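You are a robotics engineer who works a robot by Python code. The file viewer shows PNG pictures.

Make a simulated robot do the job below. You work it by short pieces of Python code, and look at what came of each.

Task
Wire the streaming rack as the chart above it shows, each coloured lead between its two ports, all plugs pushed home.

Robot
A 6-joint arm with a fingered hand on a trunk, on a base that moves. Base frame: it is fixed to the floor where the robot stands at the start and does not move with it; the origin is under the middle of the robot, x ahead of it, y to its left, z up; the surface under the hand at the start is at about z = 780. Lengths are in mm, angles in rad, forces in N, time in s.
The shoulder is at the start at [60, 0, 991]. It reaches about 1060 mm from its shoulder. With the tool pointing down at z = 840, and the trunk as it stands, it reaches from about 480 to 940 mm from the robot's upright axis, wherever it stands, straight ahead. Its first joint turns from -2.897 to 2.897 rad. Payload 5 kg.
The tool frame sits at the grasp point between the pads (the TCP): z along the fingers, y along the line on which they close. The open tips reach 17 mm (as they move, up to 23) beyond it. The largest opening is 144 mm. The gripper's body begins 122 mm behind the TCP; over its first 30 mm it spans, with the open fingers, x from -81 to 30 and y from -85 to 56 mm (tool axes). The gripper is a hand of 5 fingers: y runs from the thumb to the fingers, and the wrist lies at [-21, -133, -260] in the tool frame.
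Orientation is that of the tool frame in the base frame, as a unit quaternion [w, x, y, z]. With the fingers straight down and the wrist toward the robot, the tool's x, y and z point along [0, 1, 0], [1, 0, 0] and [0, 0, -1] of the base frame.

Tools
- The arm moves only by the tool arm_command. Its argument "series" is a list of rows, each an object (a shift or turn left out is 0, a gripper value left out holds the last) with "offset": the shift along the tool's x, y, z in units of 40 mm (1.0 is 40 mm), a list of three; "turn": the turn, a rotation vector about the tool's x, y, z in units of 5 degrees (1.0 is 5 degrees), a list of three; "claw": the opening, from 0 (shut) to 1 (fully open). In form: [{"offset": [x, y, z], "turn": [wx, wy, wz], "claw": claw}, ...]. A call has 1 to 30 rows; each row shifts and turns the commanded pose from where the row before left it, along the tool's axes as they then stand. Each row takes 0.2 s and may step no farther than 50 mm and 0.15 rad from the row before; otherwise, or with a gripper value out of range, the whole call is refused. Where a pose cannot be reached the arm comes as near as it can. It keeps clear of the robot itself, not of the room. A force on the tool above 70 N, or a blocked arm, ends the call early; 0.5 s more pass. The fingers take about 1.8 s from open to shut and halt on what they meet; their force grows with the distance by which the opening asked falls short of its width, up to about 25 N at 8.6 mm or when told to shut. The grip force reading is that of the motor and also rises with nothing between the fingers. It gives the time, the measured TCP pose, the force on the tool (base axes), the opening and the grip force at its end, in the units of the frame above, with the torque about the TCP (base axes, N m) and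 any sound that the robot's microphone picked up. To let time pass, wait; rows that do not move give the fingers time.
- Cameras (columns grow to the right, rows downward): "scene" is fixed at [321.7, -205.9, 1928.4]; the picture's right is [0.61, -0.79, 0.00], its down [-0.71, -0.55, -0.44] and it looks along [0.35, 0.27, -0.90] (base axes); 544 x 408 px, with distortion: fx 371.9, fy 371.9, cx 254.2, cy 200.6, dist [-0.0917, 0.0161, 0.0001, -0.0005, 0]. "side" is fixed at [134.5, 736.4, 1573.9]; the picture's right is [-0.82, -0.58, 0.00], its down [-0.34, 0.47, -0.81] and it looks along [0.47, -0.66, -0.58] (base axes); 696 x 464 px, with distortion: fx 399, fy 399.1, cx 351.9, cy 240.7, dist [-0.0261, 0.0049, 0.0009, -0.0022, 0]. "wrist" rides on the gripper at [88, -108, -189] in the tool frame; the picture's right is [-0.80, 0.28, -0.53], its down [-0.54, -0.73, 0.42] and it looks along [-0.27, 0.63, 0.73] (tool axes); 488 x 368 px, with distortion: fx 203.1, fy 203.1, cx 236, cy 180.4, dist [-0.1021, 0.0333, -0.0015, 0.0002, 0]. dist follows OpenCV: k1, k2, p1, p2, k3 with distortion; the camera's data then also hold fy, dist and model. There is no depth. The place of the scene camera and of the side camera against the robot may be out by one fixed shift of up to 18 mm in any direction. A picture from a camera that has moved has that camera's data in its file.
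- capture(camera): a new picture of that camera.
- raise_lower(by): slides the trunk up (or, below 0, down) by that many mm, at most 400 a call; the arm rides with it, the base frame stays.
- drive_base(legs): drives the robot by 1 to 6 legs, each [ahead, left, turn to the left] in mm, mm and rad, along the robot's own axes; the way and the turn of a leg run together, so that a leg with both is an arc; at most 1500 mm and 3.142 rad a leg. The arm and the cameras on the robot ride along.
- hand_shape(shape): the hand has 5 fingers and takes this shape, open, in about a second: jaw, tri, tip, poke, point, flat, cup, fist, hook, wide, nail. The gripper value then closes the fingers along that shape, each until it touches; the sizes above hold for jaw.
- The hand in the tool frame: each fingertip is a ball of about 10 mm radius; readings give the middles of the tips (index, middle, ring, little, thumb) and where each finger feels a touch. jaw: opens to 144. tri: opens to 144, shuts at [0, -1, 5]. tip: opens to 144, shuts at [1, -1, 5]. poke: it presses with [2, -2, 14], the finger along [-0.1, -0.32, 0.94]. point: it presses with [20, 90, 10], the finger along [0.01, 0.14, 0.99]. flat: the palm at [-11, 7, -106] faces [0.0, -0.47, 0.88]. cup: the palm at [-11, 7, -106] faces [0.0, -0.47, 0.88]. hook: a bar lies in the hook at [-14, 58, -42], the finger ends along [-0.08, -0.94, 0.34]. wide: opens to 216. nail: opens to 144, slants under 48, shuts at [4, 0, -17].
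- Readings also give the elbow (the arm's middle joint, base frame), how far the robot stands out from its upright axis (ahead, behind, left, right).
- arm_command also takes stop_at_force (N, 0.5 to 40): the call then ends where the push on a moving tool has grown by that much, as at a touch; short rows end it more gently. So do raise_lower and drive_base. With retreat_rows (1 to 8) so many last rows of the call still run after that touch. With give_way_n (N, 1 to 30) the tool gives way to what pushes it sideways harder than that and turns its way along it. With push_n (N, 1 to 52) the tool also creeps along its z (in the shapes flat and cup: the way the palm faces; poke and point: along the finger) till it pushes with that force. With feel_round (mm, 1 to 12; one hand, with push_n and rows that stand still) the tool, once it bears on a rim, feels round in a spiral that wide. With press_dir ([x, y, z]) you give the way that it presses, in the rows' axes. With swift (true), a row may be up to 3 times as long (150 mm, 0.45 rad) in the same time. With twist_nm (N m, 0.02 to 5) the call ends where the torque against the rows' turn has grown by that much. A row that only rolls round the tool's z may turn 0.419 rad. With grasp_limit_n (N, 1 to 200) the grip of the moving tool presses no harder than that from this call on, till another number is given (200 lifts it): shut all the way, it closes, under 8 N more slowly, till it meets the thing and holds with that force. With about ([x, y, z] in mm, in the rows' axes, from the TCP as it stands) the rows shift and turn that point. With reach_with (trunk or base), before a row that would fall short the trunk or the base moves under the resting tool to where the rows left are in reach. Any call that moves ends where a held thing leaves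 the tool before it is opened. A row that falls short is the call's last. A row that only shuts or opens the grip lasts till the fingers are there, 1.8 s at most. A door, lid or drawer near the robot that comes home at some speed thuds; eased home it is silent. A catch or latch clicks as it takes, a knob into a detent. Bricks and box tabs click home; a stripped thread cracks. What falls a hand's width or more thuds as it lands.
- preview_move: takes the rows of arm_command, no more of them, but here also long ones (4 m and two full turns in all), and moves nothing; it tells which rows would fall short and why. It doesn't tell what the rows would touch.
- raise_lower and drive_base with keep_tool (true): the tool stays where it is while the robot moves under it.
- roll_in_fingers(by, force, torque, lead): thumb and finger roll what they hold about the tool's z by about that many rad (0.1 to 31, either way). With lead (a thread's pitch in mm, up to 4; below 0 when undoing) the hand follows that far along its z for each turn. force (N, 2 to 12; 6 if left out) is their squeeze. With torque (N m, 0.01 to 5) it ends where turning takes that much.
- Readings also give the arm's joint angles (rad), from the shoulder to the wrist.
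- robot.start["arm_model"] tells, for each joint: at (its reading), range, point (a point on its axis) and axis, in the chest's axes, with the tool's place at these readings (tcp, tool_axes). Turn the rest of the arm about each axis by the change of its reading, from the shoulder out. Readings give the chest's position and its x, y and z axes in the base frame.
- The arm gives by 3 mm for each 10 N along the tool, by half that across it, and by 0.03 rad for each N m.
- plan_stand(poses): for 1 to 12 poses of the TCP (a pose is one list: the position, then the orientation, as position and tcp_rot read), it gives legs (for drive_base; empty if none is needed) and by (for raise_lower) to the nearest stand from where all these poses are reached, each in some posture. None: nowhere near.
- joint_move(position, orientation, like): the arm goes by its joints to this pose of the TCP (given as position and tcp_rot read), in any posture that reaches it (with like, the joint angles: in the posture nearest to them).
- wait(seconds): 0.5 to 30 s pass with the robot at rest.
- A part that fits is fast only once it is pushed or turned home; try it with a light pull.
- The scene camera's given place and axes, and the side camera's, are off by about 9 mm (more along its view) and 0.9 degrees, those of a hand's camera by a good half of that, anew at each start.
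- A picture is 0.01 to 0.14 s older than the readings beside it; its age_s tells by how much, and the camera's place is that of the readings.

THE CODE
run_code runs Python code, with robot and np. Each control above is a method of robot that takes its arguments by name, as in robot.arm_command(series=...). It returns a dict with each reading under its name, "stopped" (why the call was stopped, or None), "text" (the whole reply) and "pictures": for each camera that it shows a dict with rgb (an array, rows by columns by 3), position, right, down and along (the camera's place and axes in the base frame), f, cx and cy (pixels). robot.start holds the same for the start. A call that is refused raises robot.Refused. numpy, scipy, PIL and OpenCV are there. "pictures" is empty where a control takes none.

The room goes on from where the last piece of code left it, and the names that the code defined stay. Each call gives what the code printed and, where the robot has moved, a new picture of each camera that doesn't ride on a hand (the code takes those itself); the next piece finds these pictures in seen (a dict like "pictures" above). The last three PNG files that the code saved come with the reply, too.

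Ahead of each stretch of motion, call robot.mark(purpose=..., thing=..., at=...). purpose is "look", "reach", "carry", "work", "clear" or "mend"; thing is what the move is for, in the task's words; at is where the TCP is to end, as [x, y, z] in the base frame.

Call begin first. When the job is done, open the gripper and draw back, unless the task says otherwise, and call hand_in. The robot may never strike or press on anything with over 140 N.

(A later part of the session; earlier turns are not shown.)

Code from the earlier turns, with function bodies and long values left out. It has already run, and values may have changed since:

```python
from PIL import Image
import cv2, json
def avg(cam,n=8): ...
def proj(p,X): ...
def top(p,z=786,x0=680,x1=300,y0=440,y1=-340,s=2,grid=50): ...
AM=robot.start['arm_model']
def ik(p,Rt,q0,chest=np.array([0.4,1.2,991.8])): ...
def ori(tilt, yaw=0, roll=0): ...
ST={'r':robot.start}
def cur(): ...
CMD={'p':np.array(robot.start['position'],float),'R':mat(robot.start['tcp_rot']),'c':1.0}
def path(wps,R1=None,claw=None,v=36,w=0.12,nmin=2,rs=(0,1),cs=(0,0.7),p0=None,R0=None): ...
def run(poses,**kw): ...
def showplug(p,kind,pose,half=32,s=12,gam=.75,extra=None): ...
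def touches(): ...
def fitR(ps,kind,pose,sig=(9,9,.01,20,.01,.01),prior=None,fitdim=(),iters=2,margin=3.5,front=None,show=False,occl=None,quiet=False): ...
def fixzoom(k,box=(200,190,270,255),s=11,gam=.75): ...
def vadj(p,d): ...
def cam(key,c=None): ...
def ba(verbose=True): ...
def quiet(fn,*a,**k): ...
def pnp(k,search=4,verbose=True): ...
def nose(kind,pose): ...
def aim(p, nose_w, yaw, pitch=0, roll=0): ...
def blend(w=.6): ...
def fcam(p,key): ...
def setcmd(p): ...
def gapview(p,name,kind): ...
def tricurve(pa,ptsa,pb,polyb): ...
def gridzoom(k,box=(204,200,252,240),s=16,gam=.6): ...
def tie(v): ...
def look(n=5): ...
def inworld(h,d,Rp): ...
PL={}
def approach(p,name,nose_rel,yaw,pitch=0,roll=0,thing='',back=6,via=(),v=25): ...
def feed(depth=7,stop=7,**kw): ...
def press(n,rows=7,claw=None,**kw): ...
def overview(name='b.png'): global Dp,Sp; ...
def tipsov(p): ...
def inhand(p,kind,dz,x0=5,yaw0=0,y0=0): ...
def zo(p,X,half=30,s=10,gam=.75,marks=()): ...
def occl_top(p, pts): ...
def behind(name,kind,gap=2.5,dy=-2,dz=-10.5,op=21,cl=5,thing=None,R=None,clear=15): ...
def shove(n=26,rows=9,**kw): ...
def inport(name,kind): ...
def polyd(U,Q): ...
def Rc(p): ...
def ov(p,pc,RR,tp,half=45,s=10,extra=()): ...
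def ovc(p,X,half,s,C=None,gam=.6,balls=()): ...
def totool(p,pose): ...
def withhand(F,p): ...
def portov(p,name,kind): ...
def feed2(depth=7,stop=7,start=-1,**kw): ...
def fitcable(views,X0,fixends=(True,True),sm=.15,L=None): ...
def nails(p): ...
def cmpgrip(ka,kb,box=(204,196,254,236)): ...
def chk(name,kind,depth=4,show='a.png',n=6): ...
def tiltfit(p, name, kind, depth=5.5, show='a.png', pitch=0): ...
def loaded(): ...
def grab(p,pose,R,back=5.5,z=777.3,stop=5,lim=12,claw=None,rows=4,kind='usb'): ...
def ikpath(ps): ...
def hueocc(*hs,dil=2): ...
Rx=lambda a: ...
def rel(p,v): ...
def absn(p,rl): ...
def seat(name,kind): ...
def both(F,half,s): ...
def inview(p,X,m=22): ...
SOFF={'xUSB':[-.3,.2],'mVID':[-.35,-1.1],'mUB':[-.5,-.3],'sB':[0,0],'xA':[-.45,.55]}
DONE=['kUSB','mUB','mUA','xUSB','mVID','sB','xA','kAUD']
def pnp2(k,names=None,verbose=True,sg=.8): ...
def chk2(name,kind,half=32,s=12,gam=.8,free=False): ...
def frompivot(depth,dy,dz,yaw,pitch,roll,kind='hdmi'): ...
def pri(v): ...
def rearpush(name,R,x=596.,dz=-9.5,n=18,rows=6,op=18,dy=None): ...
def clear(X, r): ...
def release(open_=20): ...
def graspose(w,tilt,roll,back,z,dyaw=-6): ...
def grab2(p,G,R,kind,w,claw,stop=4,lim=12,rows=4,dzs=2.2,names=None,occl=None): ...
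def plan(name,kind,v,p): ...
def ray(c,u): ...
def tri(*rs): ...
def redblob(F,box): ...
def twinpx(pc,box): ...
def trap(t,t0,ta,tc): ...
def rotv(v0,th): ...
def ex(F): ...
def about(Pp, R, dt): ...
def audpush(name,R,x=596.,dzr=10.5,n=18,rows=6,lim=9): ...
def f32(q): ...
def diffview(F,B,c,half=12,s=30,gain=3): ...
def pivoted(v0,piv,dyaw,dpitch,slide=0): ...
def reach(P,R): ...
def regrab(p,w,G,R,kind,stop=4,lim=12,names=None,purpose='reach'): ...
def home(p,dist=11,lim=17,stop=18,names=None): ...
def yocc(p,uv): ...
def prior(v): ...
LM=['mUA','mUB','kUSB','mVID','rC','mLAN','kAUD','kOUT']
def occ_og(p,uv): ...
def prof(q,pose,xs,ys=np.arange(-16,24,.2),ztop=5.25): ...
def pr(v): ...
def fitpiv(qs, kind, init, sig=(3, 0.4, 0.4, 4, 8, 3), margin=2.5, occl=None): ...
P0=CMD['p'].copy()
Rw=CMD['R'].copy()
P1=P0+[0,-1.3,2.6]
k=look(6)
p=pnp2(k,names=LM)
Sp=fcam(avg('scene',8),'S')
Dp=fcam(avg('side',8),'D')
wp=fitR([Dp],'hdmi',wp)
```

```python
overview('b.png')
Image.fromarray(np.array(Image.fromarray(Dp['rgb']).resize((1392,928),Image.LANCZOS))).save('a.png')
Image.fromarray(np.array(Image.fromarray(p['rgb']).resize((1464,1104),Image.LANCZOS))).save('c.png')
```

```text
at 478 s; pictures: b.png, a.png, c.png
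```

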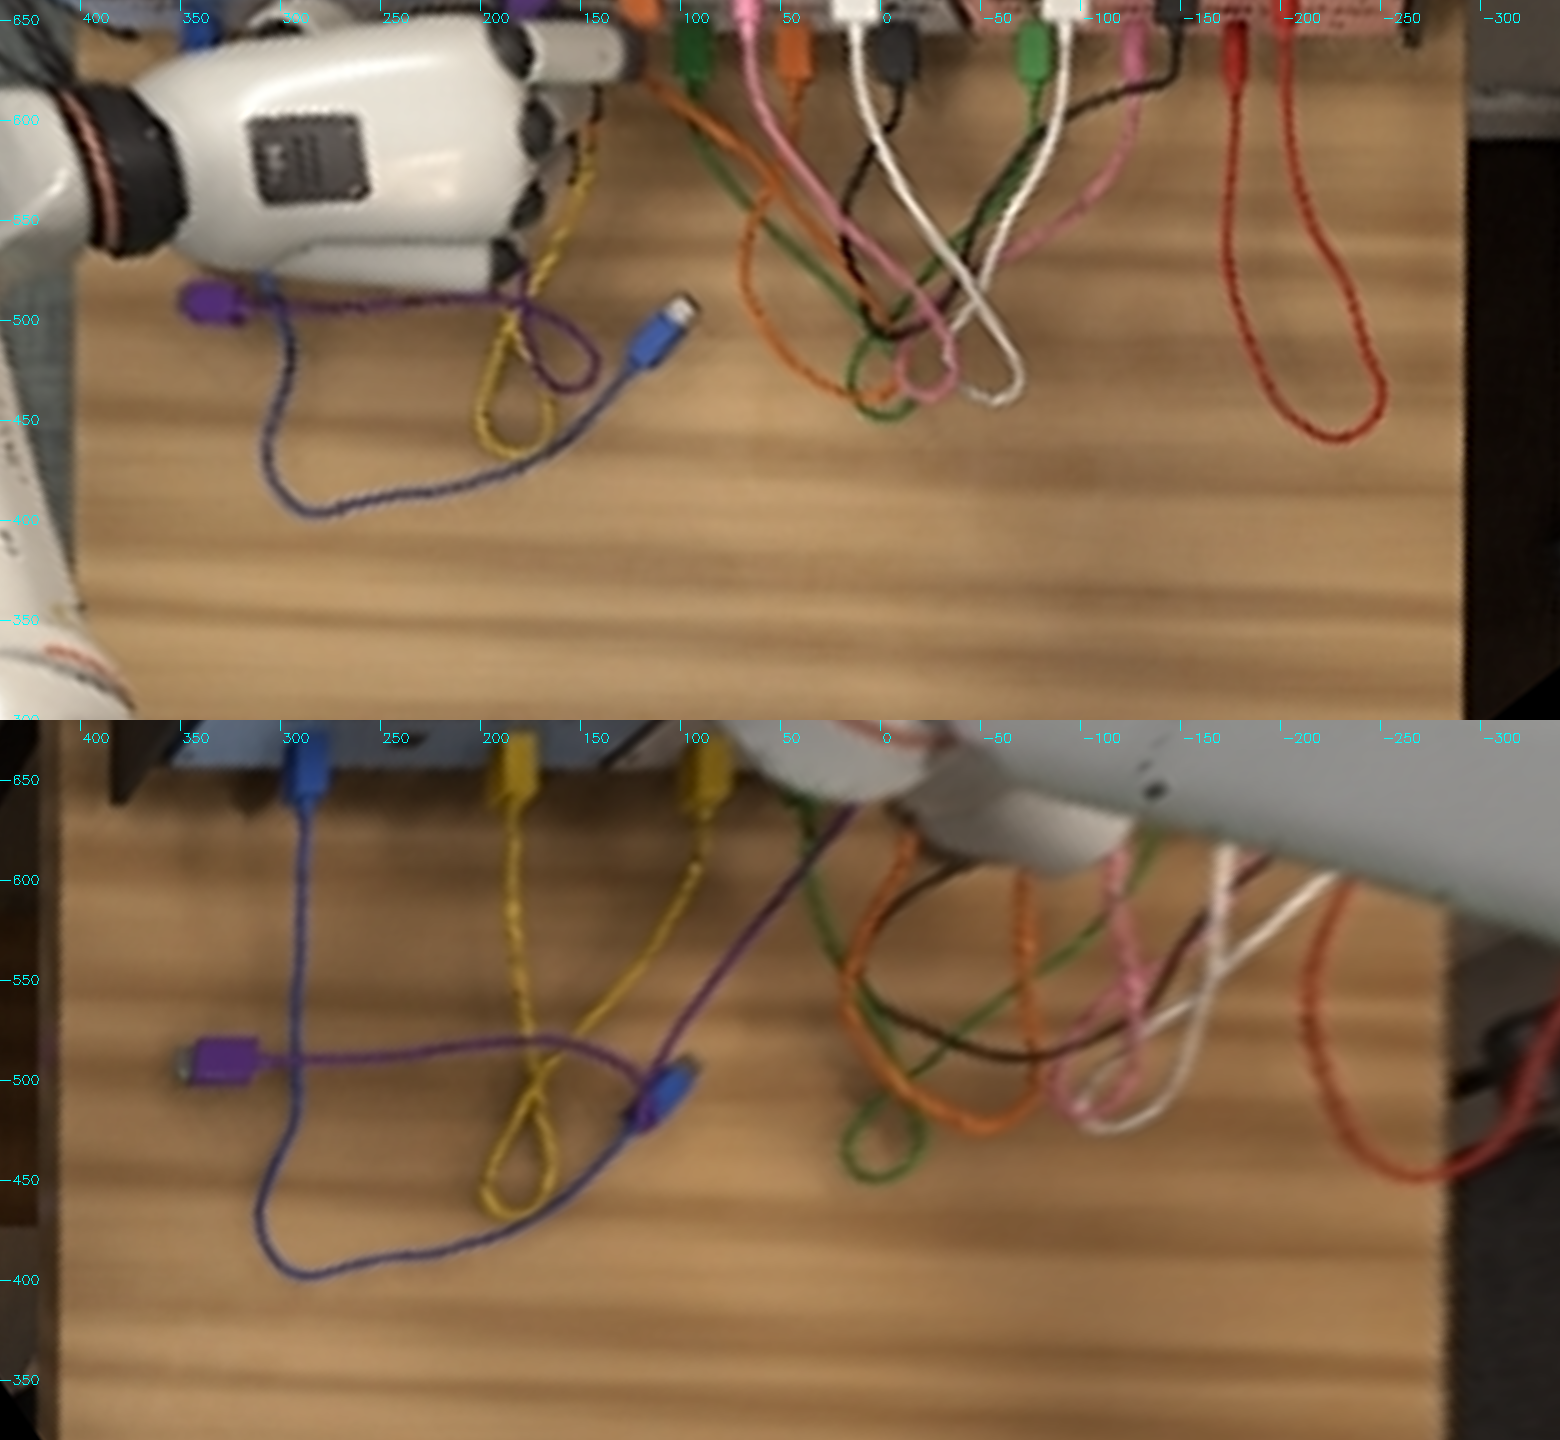

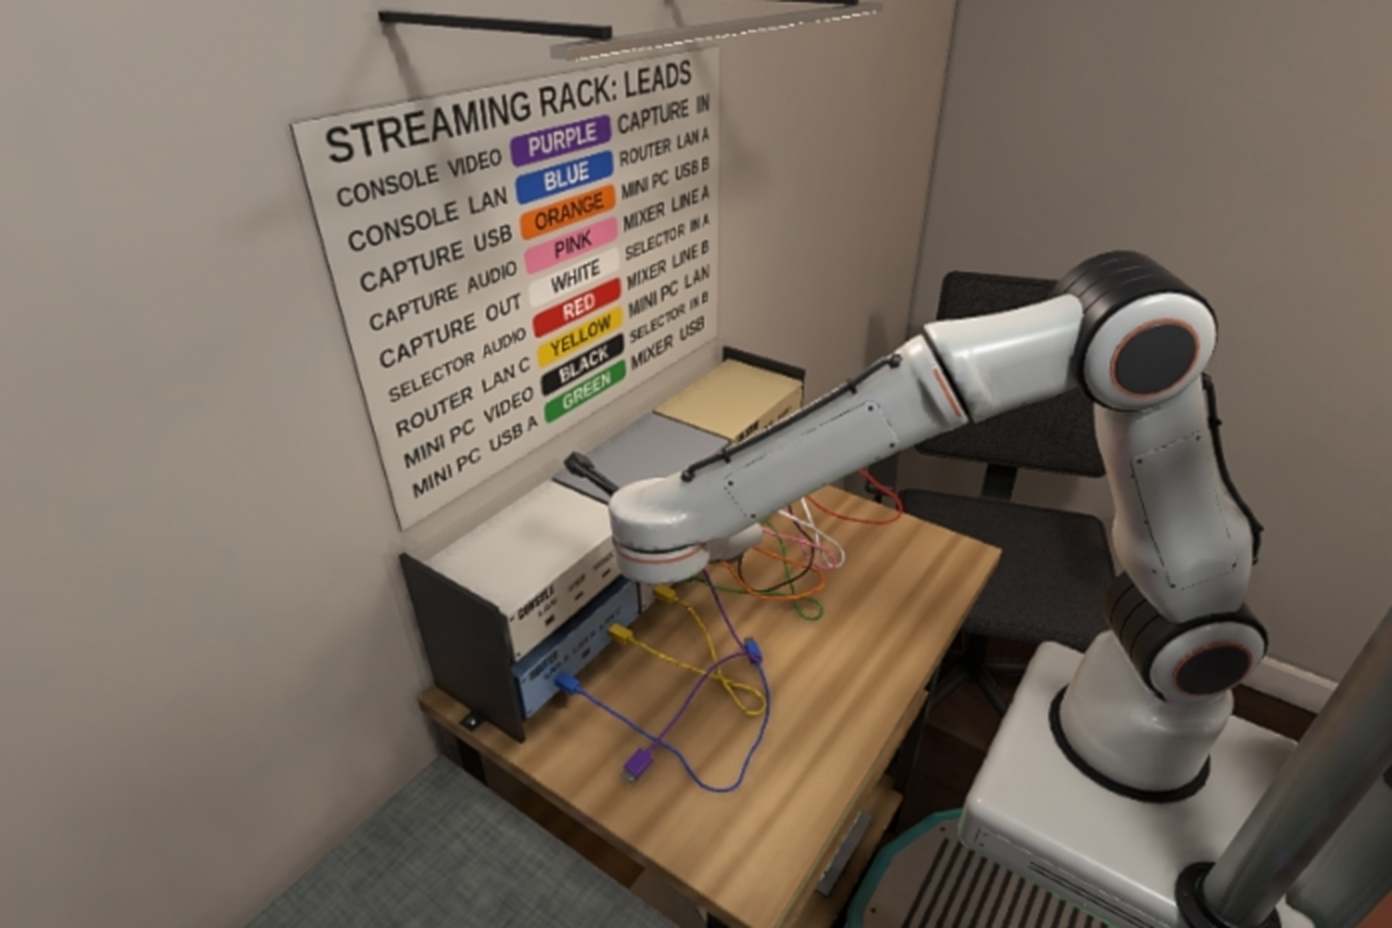

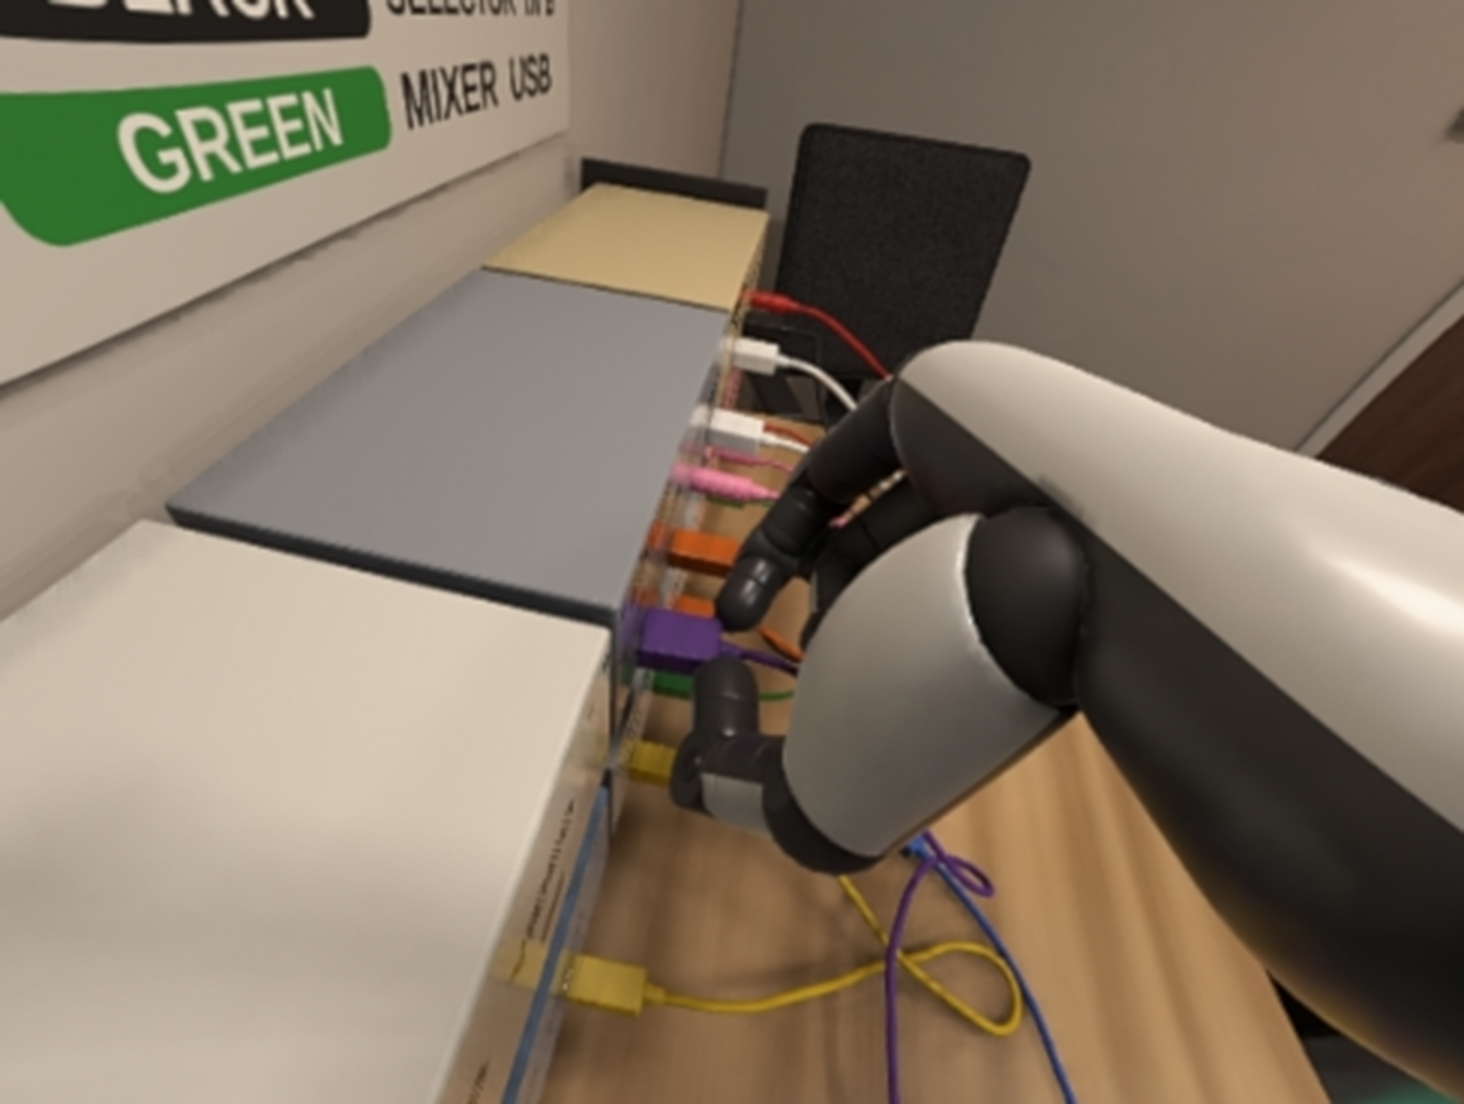

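```python
D8=fcam(avg('side',16),'D'); S8=fcam(avg('scene',16),'S')
a=top(D8,z=786,x0=560,x1=460,y0=370,y1=250,s=8,grid=10); b=top(S8,z=786,x0=560,x1=460,y0=370,y1=250,s=8,grid=10)
Image.fromarray(np.hstack([a,b])).save('a.png')
q0=np.array(ST['r']['joint angles']); print(q0, AM['range'])
for yaw in (20,40,55,65,75,85):
    R=ori(28,yaw); G=np.array([508,318,779.4]); q,e=ik(G,R,q0); print(yaw,q,round(e,2),'cam',G+R@[88,-108,-189],'wrist',G+R@[-21,-133,-260])
print(ST['r']['text'])
```

```text
[-0.62  0.35  0.    1.8  -1.4   1.66  2.31] [[-2.86234, 2.86234], [-1.46608, 2.05949], [0.0, 0.0], [0.03491, 2.56563], [-2.86234, 2.86234], [-2.86234, 2.86234], [-3.00197, 3.00197]]
20 [-0.97  0.45  0.    2.01 -1.31  1.2   2.71] 0.0 cam [460.7  415.71 987.59] wrist [330.39 394.89 999.11]
40 [-0.91  0.33  0.    2.21 -1.51  0.9   2.76] 0.0 cam [430.13 393.64 987.59] wrist [314.8  329.51 999.11]
55 [-0.82  0.25  0.    2.32 -1.75  0.67  2.84] 0.0 cam [413.2  370.91 987.59] wrist [318.41 279.11 999.11]
65 [-0.74  0.22  0.    2.37 -1.99  0.52  2.95] 0.0 cam [405.46 353.65 987.59] wrist [328.04 246.78 999.11]
75 [-0.67  0.2   0.    2.37 -2.17  0.37  3.  ] 6.51 cam [400.83 335.3  987.59] wrist [343.14 216.61 999.11]
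85 [-0.6   0.2   0.    2.34 -2.29  0.21  3.  ] 17.2 cam [399.45 316.42 987.59] wrist [363.25 189.52 999.11]
time: 477.9
position: [608.2, 126.1, 920.8]
tcp_rot: [0.081, 0.966, -0.038, 0.241]
contact_force: [-16.5, -1.7, 2.9]
torque: [0.06, -0.19, -0.13]
opening: 11.8
grasp_force: 16.7
shape: nail
fingertips: [[4.2, 15.8, -14.0], [-11.9, -2.4, -82.5], [-34.7, -5.5, -92.7], [-52.3, -8.2, -99.7], [0.6, -16.7, -17.8]]
touch: [[6.0, 11.3, -8.8], -, -, -, [1.6, -10.1, -8.0]]
joint angles: [-0.62, 0.346, 0.0, 1.805, -1.4, 1.658, 2.307]
elbow: [187.6, 92.7, 1311.7]
joints allow a turn about the tool's z of: [1.396, -2.094]
trunk travel left (down, up): [-400.0, 190.0]
robot x, y, heading: [1.3, 0.7, -0.003]
stands out: [620.0, 319.0, 365.0, 319.0]
chest position: [-1.1, 2.7, 989.7]
chest axes: [[1.0, 0.0001, 0.0004], [-0.0001, 1.0, -0.0009], [-0.0004, 0.0009, 1.0]]
heard: snap
at 478 s; pictures: a.png
```

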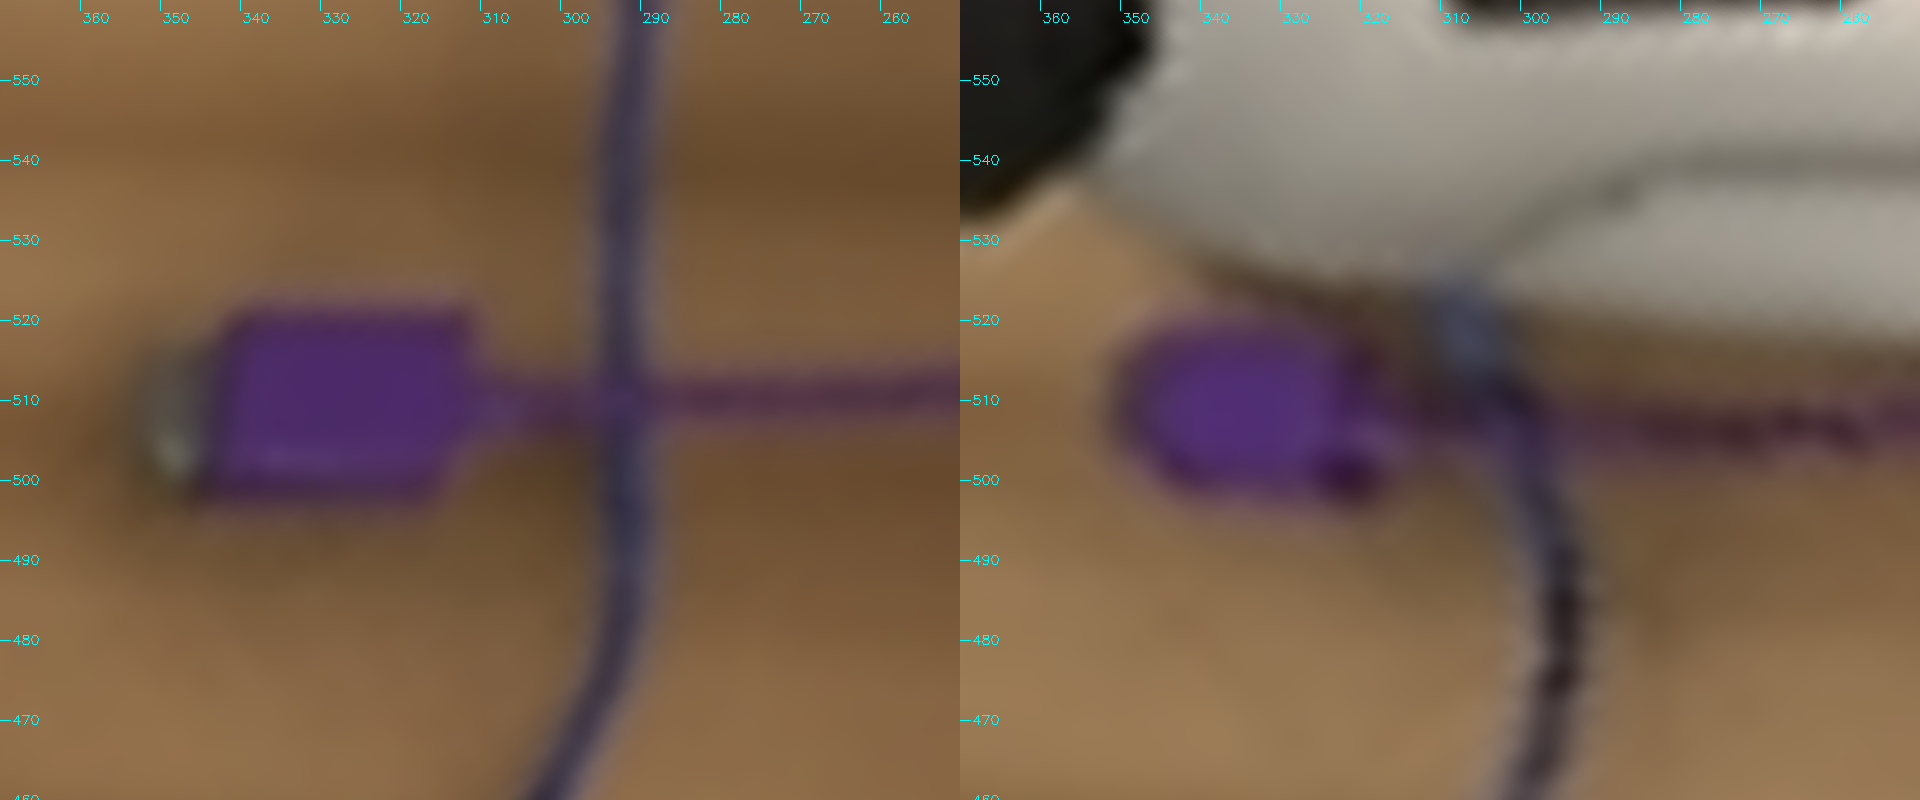

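```python
G=np.array([508,318,779.4])
for dz in (100,0,-60,-120,-200):
  for tilt in (22,28,34):
    out=[]
    q=q0.copy()
    for yaw in (20,45,60,70,78,85):
        R=ori(tilt,yaw); q,e=ik(G,R,q,chest=np.array([.4,1.2,991.8+dz])); 
        if yaw>=60: out.append('%d:(%.2f %.2f %.2f e%.0f)'%(yaw,q[4],q[5],q[6],e))
    print(dz,tilt,'q3 %.2f'%q[3],' '.join(out))
# heights of the blue leg and the purple cord from two views
def tri2(a,b): 
    A=np.array(S8['position'],float); B=np.array(D8['position'],float); u=np.r_[a,786]-A; v=np.r_[b,786]-B
    t=np.linalg.lstsq(np.c_[u,-v],B-A,rcond=None)[0]; return (A+u*t[0]+B+v*t[1])/2, np.linalg.norm(A+u*t[0]-B-v*t[1])
print(tri2([508,301],[511,292]),tri2([520,308],[527,292]),tri2([480,296],[482,292.5]))
```

```text
100 22 q3 2.26 60:(-1.99 0.65 3.00 e1) 70:(-2.15 0.55 3.00 e9) 78:(-2.27 0.46 3.00 e15) 85:(-2.37 0.39 3.00 e22)
100 28 q3 2.25 60:(-1.96 0.64 3.00 e20) 70:(-2.11 0.53 3.00 e28) 78:(-2.23 0.44 3.00 e34) 85:(-2.32 0.36 3.00 e40)
100 34 q3 2.24 60:(-1.93 0.64 3.00 e40) 70:(-2.07 0.51 3.00 e47) 78:(-2.18 0.41 3.00 e53) 85:(-2.27 0.31 3.00 e59)
0 22 q3 2.34 60:(-1.60 0.63 2.56 e0) 70:(-1.77 0.46 2.62 e0) 78:(-1.99 0.34 2.74 e0) 85:(-2.31 0.23 2.97 e0)
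0 28 q3 2.34 60:(-1.86 0.59 2.88 e0) 70:(-2.11 0.44 3.00 e2) 78:(-2.21 0.32 3.00 e10) 85:(-2.29 0.21 3.00 e17)
0 34 q3 2.34 60:(-1.94 0.59 3.00 e13) 70:(-2.07 0.43 3.00 e20) 78:(-2.16 0.30 3.00 e28) 85:(-2.23 0.18 3.00 e35)
-60 22 q3 2.32 60:(-1.36 0.68 2.26 e0) 70:(-1.40 0.49 2.20 e0) 78:(-1.42 0.33 2.15 e0) 85:(-1.38 0.19 2.05 e0)
-60 28 q3 2.37 60:(-1.56 0.59 2.54 e0) 70:(-1.70 0.39 2.58 e0) 78:(-1.90 0.23 2.71 e0) 85:(-2.26 0.11 3.00 e2)
-60 34 q3 2.36 60:(-1.84 0.55 2.89 e0) 70:(-2.07 0.36 3.00 e3) 78:(-2.14 0.21 3.00 e11) 85:(-2.20 0.08 3.00 e19)
-120 22 q3 2.27 60:(-1.19 0.76 1.99 e0) 70:(-1.12 0.57 1.84 e0) 78:(-0.99 0.42 1.65 e0) 85:(-0.74 0.30 1.34 e0)
-120 28 q3 2.32 60:(-1.31 0.65 2.21 e0) 70:(-1.25 0.44 2.09 e0) 78:(-1.10 0.26 1.87 e0) 85:(-0.59 0.14 1.30 e0)
-120 34 q3 2.38 60:(-1.50 0.56 2.50 e0) 70:(-1.55 0.33 2.48 e0) 78:(-1.62 0.13 2.49 e0) 85:(-1.38 -0.04 2.21 e0)
-200 22 q3 2.16 60:(-1.05 0.92 1.70 e0) 70:(-0.91 0.74 1.50 e0) 78:(-0.73 0.60 1.26 e0) 85:(-0.50 0.52 0.97 e0)
-200 28 q3 2.22 60:(-1.09 0.79 1.86 e0) 70:(-0.91 0.59 1.63 e0) 78:(-0.65 0.45 1.31 e0) 85:(-0.29 0.38 0.87 e0)
-200 34 q3 2.28 60:(-1.17 0.67 2.06 e0) 70:(-0.95 0.44 1.79 e0) 78:(-0.54 0.29 1.32 e0) 85:(0.09 0.26 0.60 e0)
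(array([506.56, 297.16, 794.92]), np.float64(0.2089676356554432)) (array([517.9 , 301.24, 802.13]), np.float64(1.7724477043376043)) (array([479.88, 294.58, 789.69]), np.float64(0.8899376687609127))
at 478 s; pictures: none, as the robot has not moved
```

```python
def purp(p):
    I=f32(p) if 'f32' not in p else p['f32']; I=cv2.GaussianBlur(I.astype(np.float32),(0,0),.5); s=I.sum(2)+10
    return np.clip(((I[...,0]+I[...,2])/2-I[...,1])/s*3,0,1)*(I[...,2]>.55*I[...,0])*(I[...,0]>.5*I[...,2])
W8=p
gx,gy,gz=np.meshgrid(np.arange(450,610,1.5),np.arange(100,320,1.5),np.arange(784,935,1.5),indexing='ij'); GP=np.c_[gx.ravel(),gy.ravel(),gz.ravel()]
sc=[]
for c in (S8,D8,W8):
    m=purp(c).astype(np.float32); uv=proj(c,GP); u=np.round(uv).astype(int); ok=(u[:,0]>=0)&(u[:,0]<m.shape[1])&(u[:,1]>=0)&(u[:,1]<m.shape[0])
    s=np.zeros(len(GP)); s[ok]=cv2.dilate(m,np.ones((2,2),np.uint8))[u[ok,1],u[ok,0]]; sc.append(s)
sc=np.array(sc); print(sc.max(1))
sel=(sc>.06).all(0); PP=GP[sel]; print(len(PP))
im=np.full((800,1600,3),255,np.uint8)
for X in PP:
    col=tuple(int(v) for v in cv2.applyColorMap(np.uint8([[np.clip((X[2]-784)*2.5,0,255)]]),cv2.COLORMAP_JET)[0,0][::-1])
    cv2.circle(im,(int((330-X[1])*3.5),int((620-X[0])*3.5)),2,col,-1); cv2.circle(im,(850+int((330-X[1])*3),int((940-X[2])*3.5)),2,col,-1)
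for y in range(100,330,20): cv2.putText(im,str(y),(int((330-y)*3.5),15),0,.4,(0,0,0)); cv2.putText(im,str(y),(850+int((330-y)*3),15),0,.4,(0,0,0))
for x in range(440,620,20): cv2.putText(im,str(x),(0,int((620-x)*3.5)),0,.4,(0,0,0))
for z in range(780,940,20): cv2.putText(im,str(z),(820,int((940-z)*3.5)),0,.4,(0,0,0))
Image.fromarray(im).save('a.png')
Image.fromarray(np.hstack([top(D8,z=786,x0=600,x1=400,y0=260,y1=40,s=4,grid=20),top(S8,z=786,x0=600,x1=400,y0=260,y1=40,s=4,grid=20)])).save('b.png')
Image.fromarray(top(W8,z=786,x0=600,x1=400,y0=260,y1=40,s=4,grid=20)).save('c.png')
```

```text
[0.62 0.62 0.58]
15831
at 478 s; pictures: a.png, b.png, c.png
```

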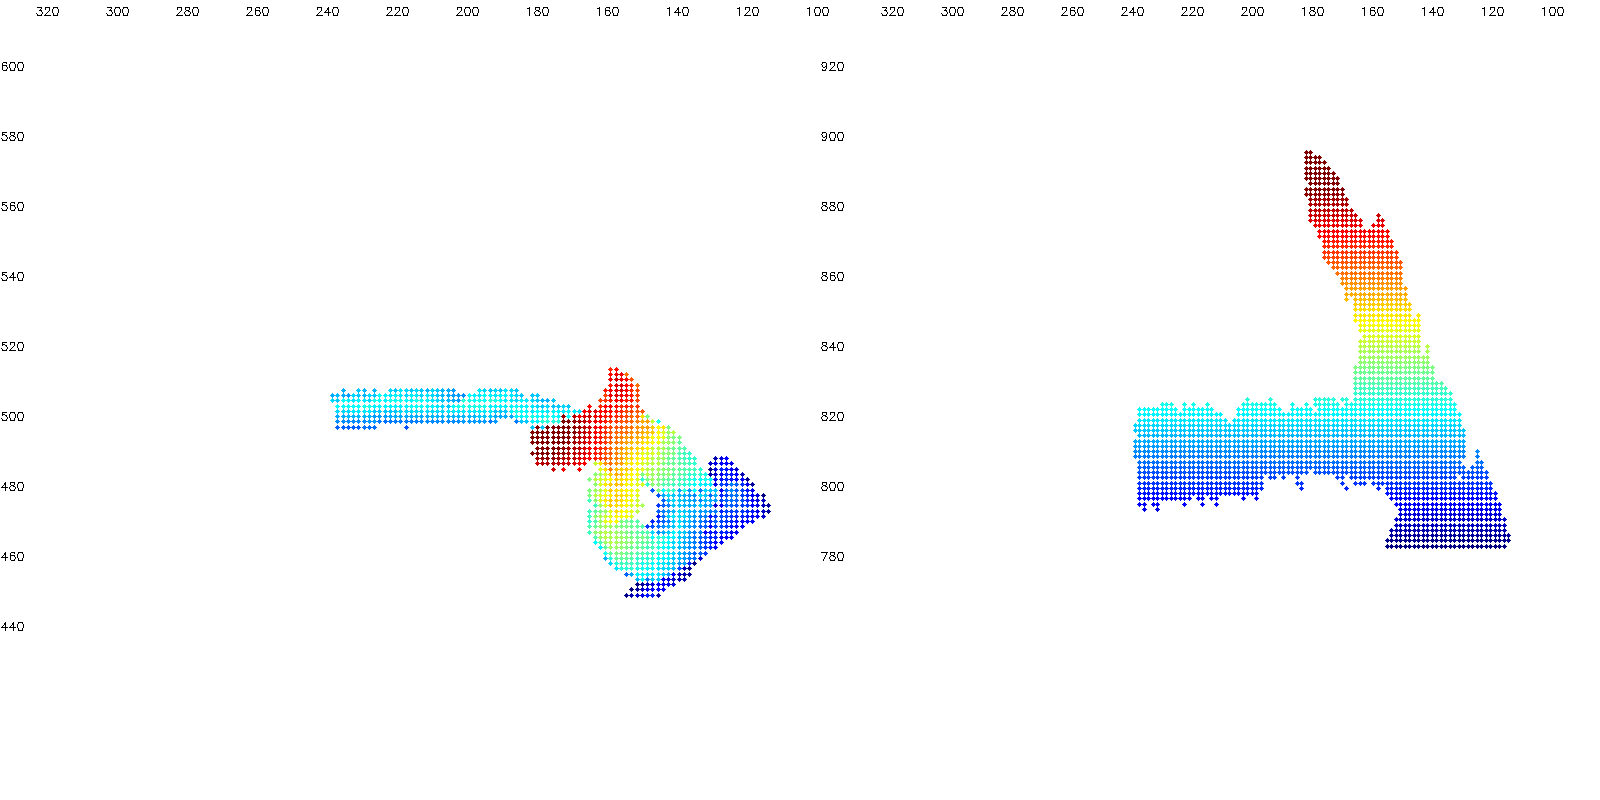

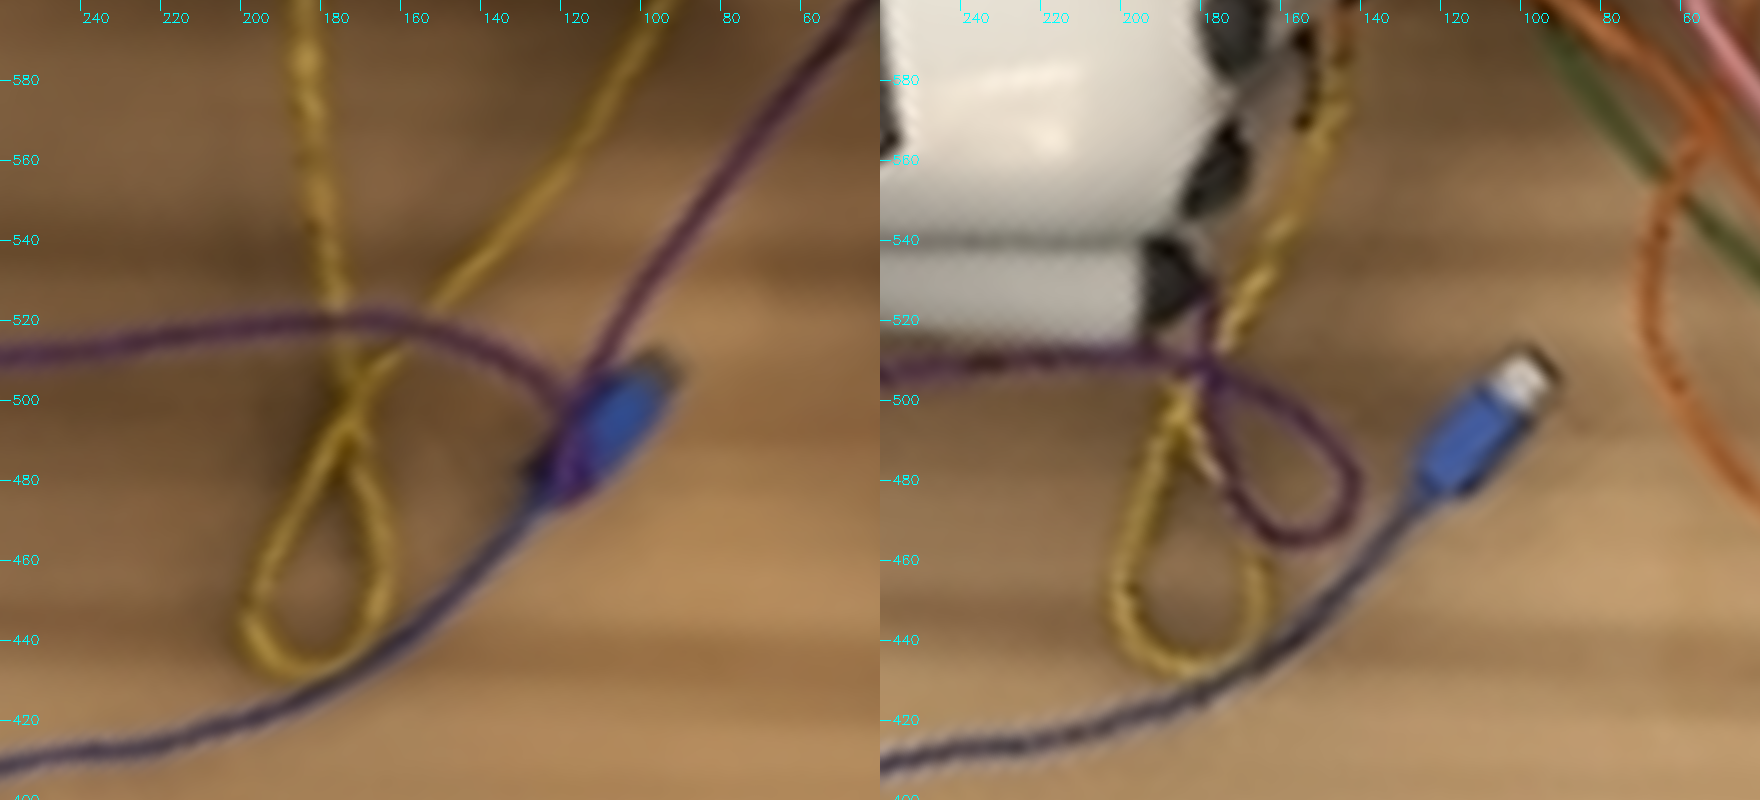

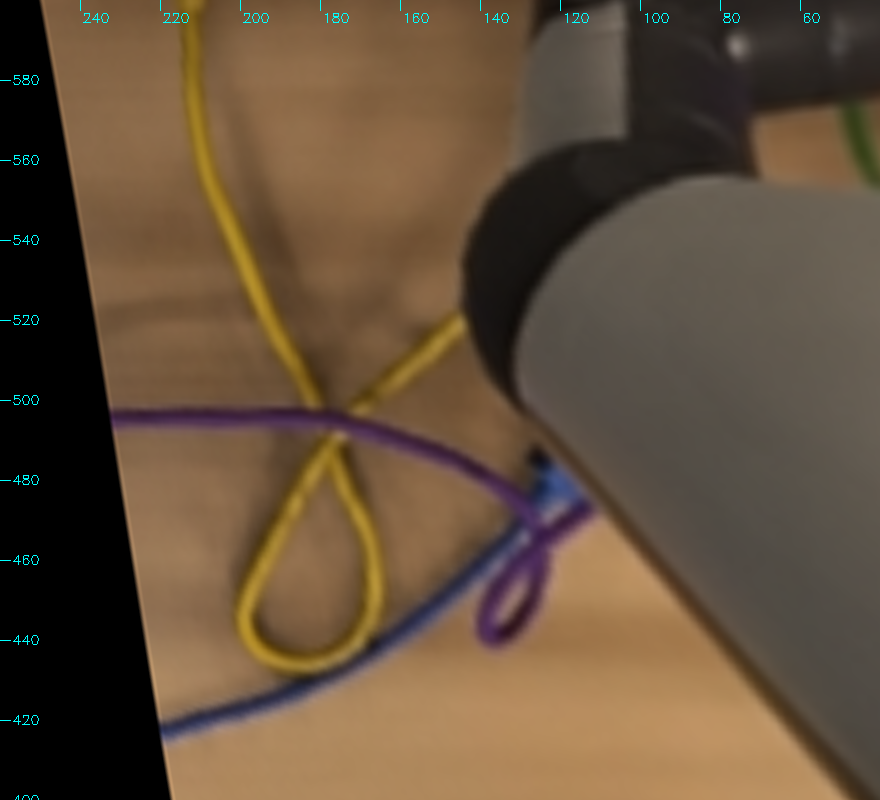

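```python
Bw=fitR([withhand(S8,p),withhand(D8,p)][:1],'lan',[489.4,114.7,787.4,-39,0,0])
G,R=graspose(np.array([489.4,114.7,787.4,-39,0,0]),28,3,5.5,777.9,dyaw=-6); print(G)
robot.mark(purpose='clear',thing=PL['thing'],at=[599.,126.,925.])
ps=release(24); r=run(ps,grasp_limit_n=12); touches()
PL['thing']='blue lead, second plug'
H=np.array([424,90,800.])
ps=path([[588,124,940],[545,110,950],[470,90,925],[425,86,860],H],R,claw=28/140,v=40,rs=(.12,.8),cs=(.2,.7)); ikpath(ps); print(len(ps))
print(min(min(clear(a+b@[88,-108,-189],22),clear(a+b@[-21,-133,-260],60)) for a,b,c in ps))
robot.mark(purpose='reach',thing=PL['thing'],at=[float(x) for x in G])
r=run(ps,); touches()
k=look(6); p=pnp2(k,names=['mUA','mUB','kUSB','mVID','rC','mLAN','kIN'])
Image.fromarray(np.array(Image.fromarray(p['rgb']).resize((1464,1104),Image.LANCZOS))).save('c.png'); overview('b.png')
```

```text
lan pose [488.63 112.73 787.4  -42.53   0.    -0.  ] sd [0.12 0.11 0.01 0.37 0.01 0.01] rms 0.84 {}
[484.96 117.96 777.9 ]
t 478.9 p [598.7, 127.8, 924.0] F [0.1, 0.5, 0.6] T [0.01, 0.06, -0.04] open 20.0 grip 0.1 stop None
  > joints allow a turn about the tool's z of: [1.396, -2.094]
   meas-cmd [-0.5  1.7 -0.8] deg [-0.01 -0.19  0.49] tips [3.1, 21.3, -15.4] [1.9, -22.9, -19.4]
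max err 1.3597156519247585e-11
11
125.88245081688731
t 481.6 p [424.9, 89.5, 799.1] F [-0.5, -0.4, -0.1] T [0.0, 0.0, -0.02] open 27.5 grip 0.0 stop None
  > joints allow a turn about the tool's z of: [0.0, -1.396]
   meas-cmd [ 0.9 -0.5 -0.9] deg [-0.47  0.07  0.55] tips [3.0, 24.9, -15.7] [3.1, -25.1, -18.0]
pnp2 176 [] 2 d [ 0.16  0.27 -0.21] sd [0.43 0.61 0.47] res [-0.6 -0.   0.4  0.2] true tcp [424.78  88.69 800.25] cmd [424.  90. 800.]
at 482 s; pictures: scene, side, c.png, b.png
```

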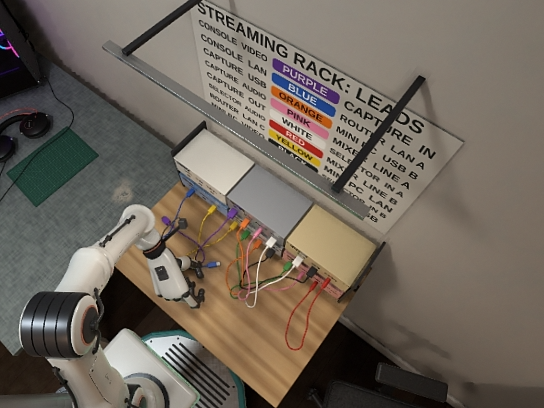

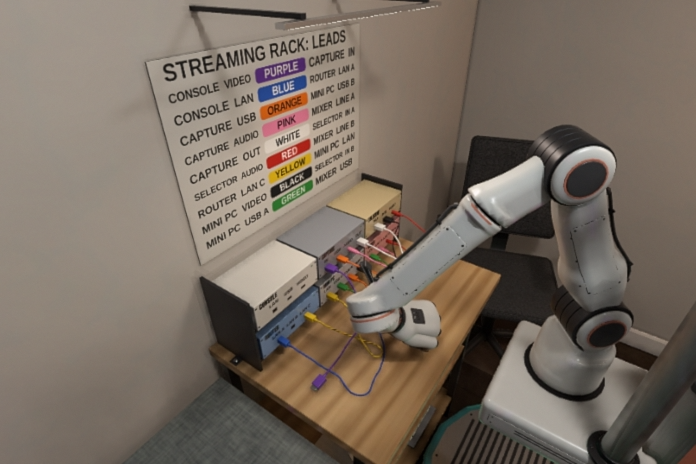

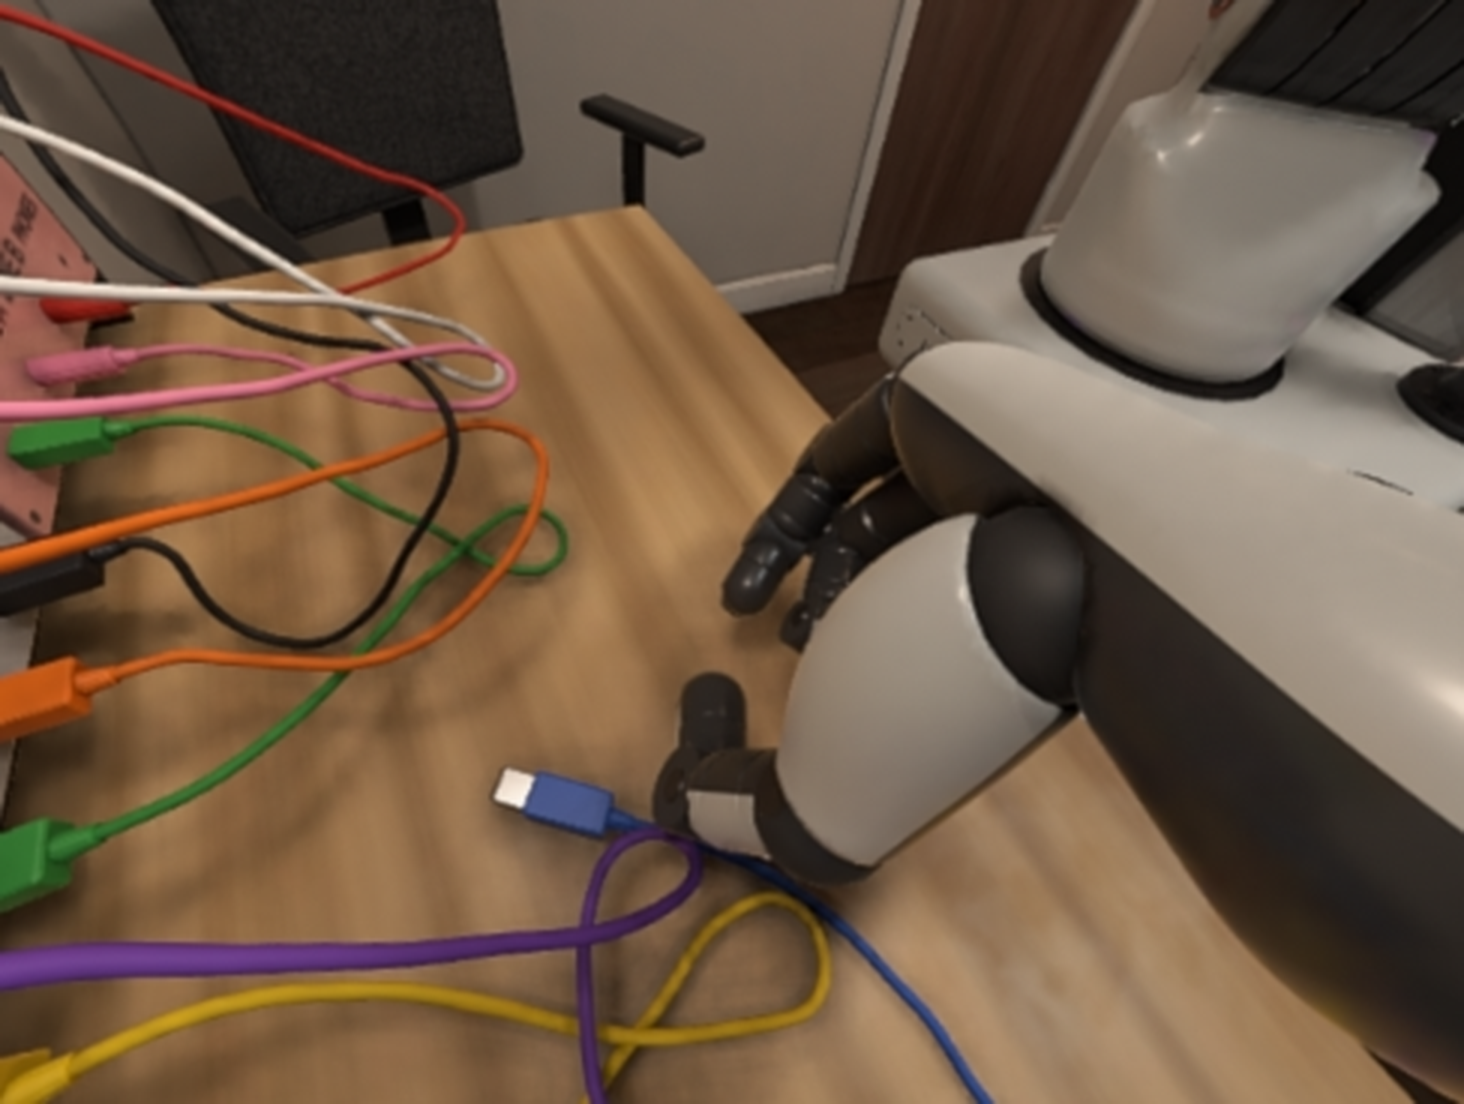

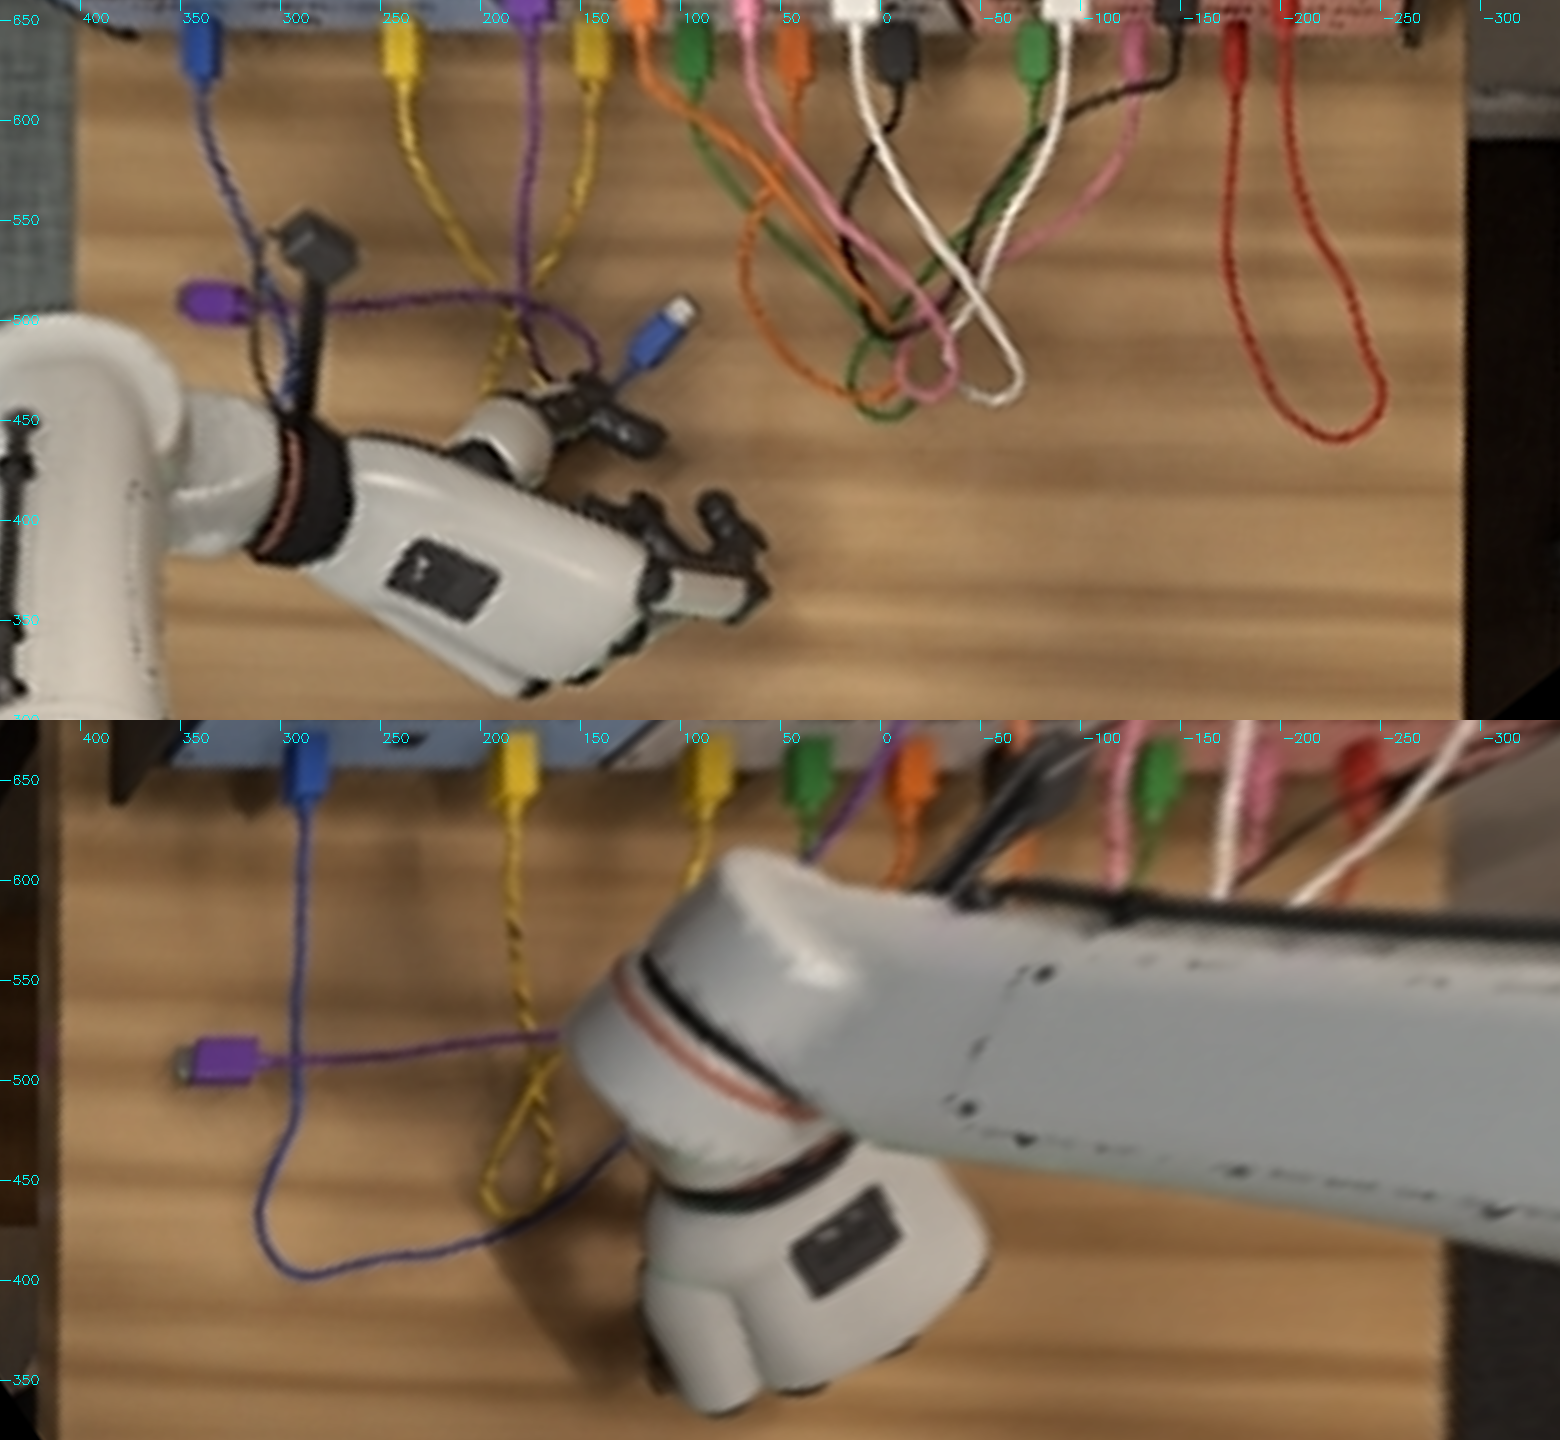

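```python
w=fitR([p],'lan',[489.4,114.7,787.4,-39,0,0])
w2=fitR([p,withhand(Sp,p)],'lan',w,sig=(9,9,3,20,5,10))
Image.fromarray(showplug(p,'lan',w,half=32,s=12)).save('a.png'); kt=k
```

```text
lan pose [489.42 111.91 787.4  -40.65  -0.    -0.  ] sd [0.02 0.02 0.01 0.07 0.01 0.01] rms 1.12 {}
lan pose [489.39 111.46 786.31 -40.44   0.64  -2.47] sd [0.03 0.05 0.16 0.09 0.34 0.28] rms 1.02 {}
at 482 s; pictures: a.png
```

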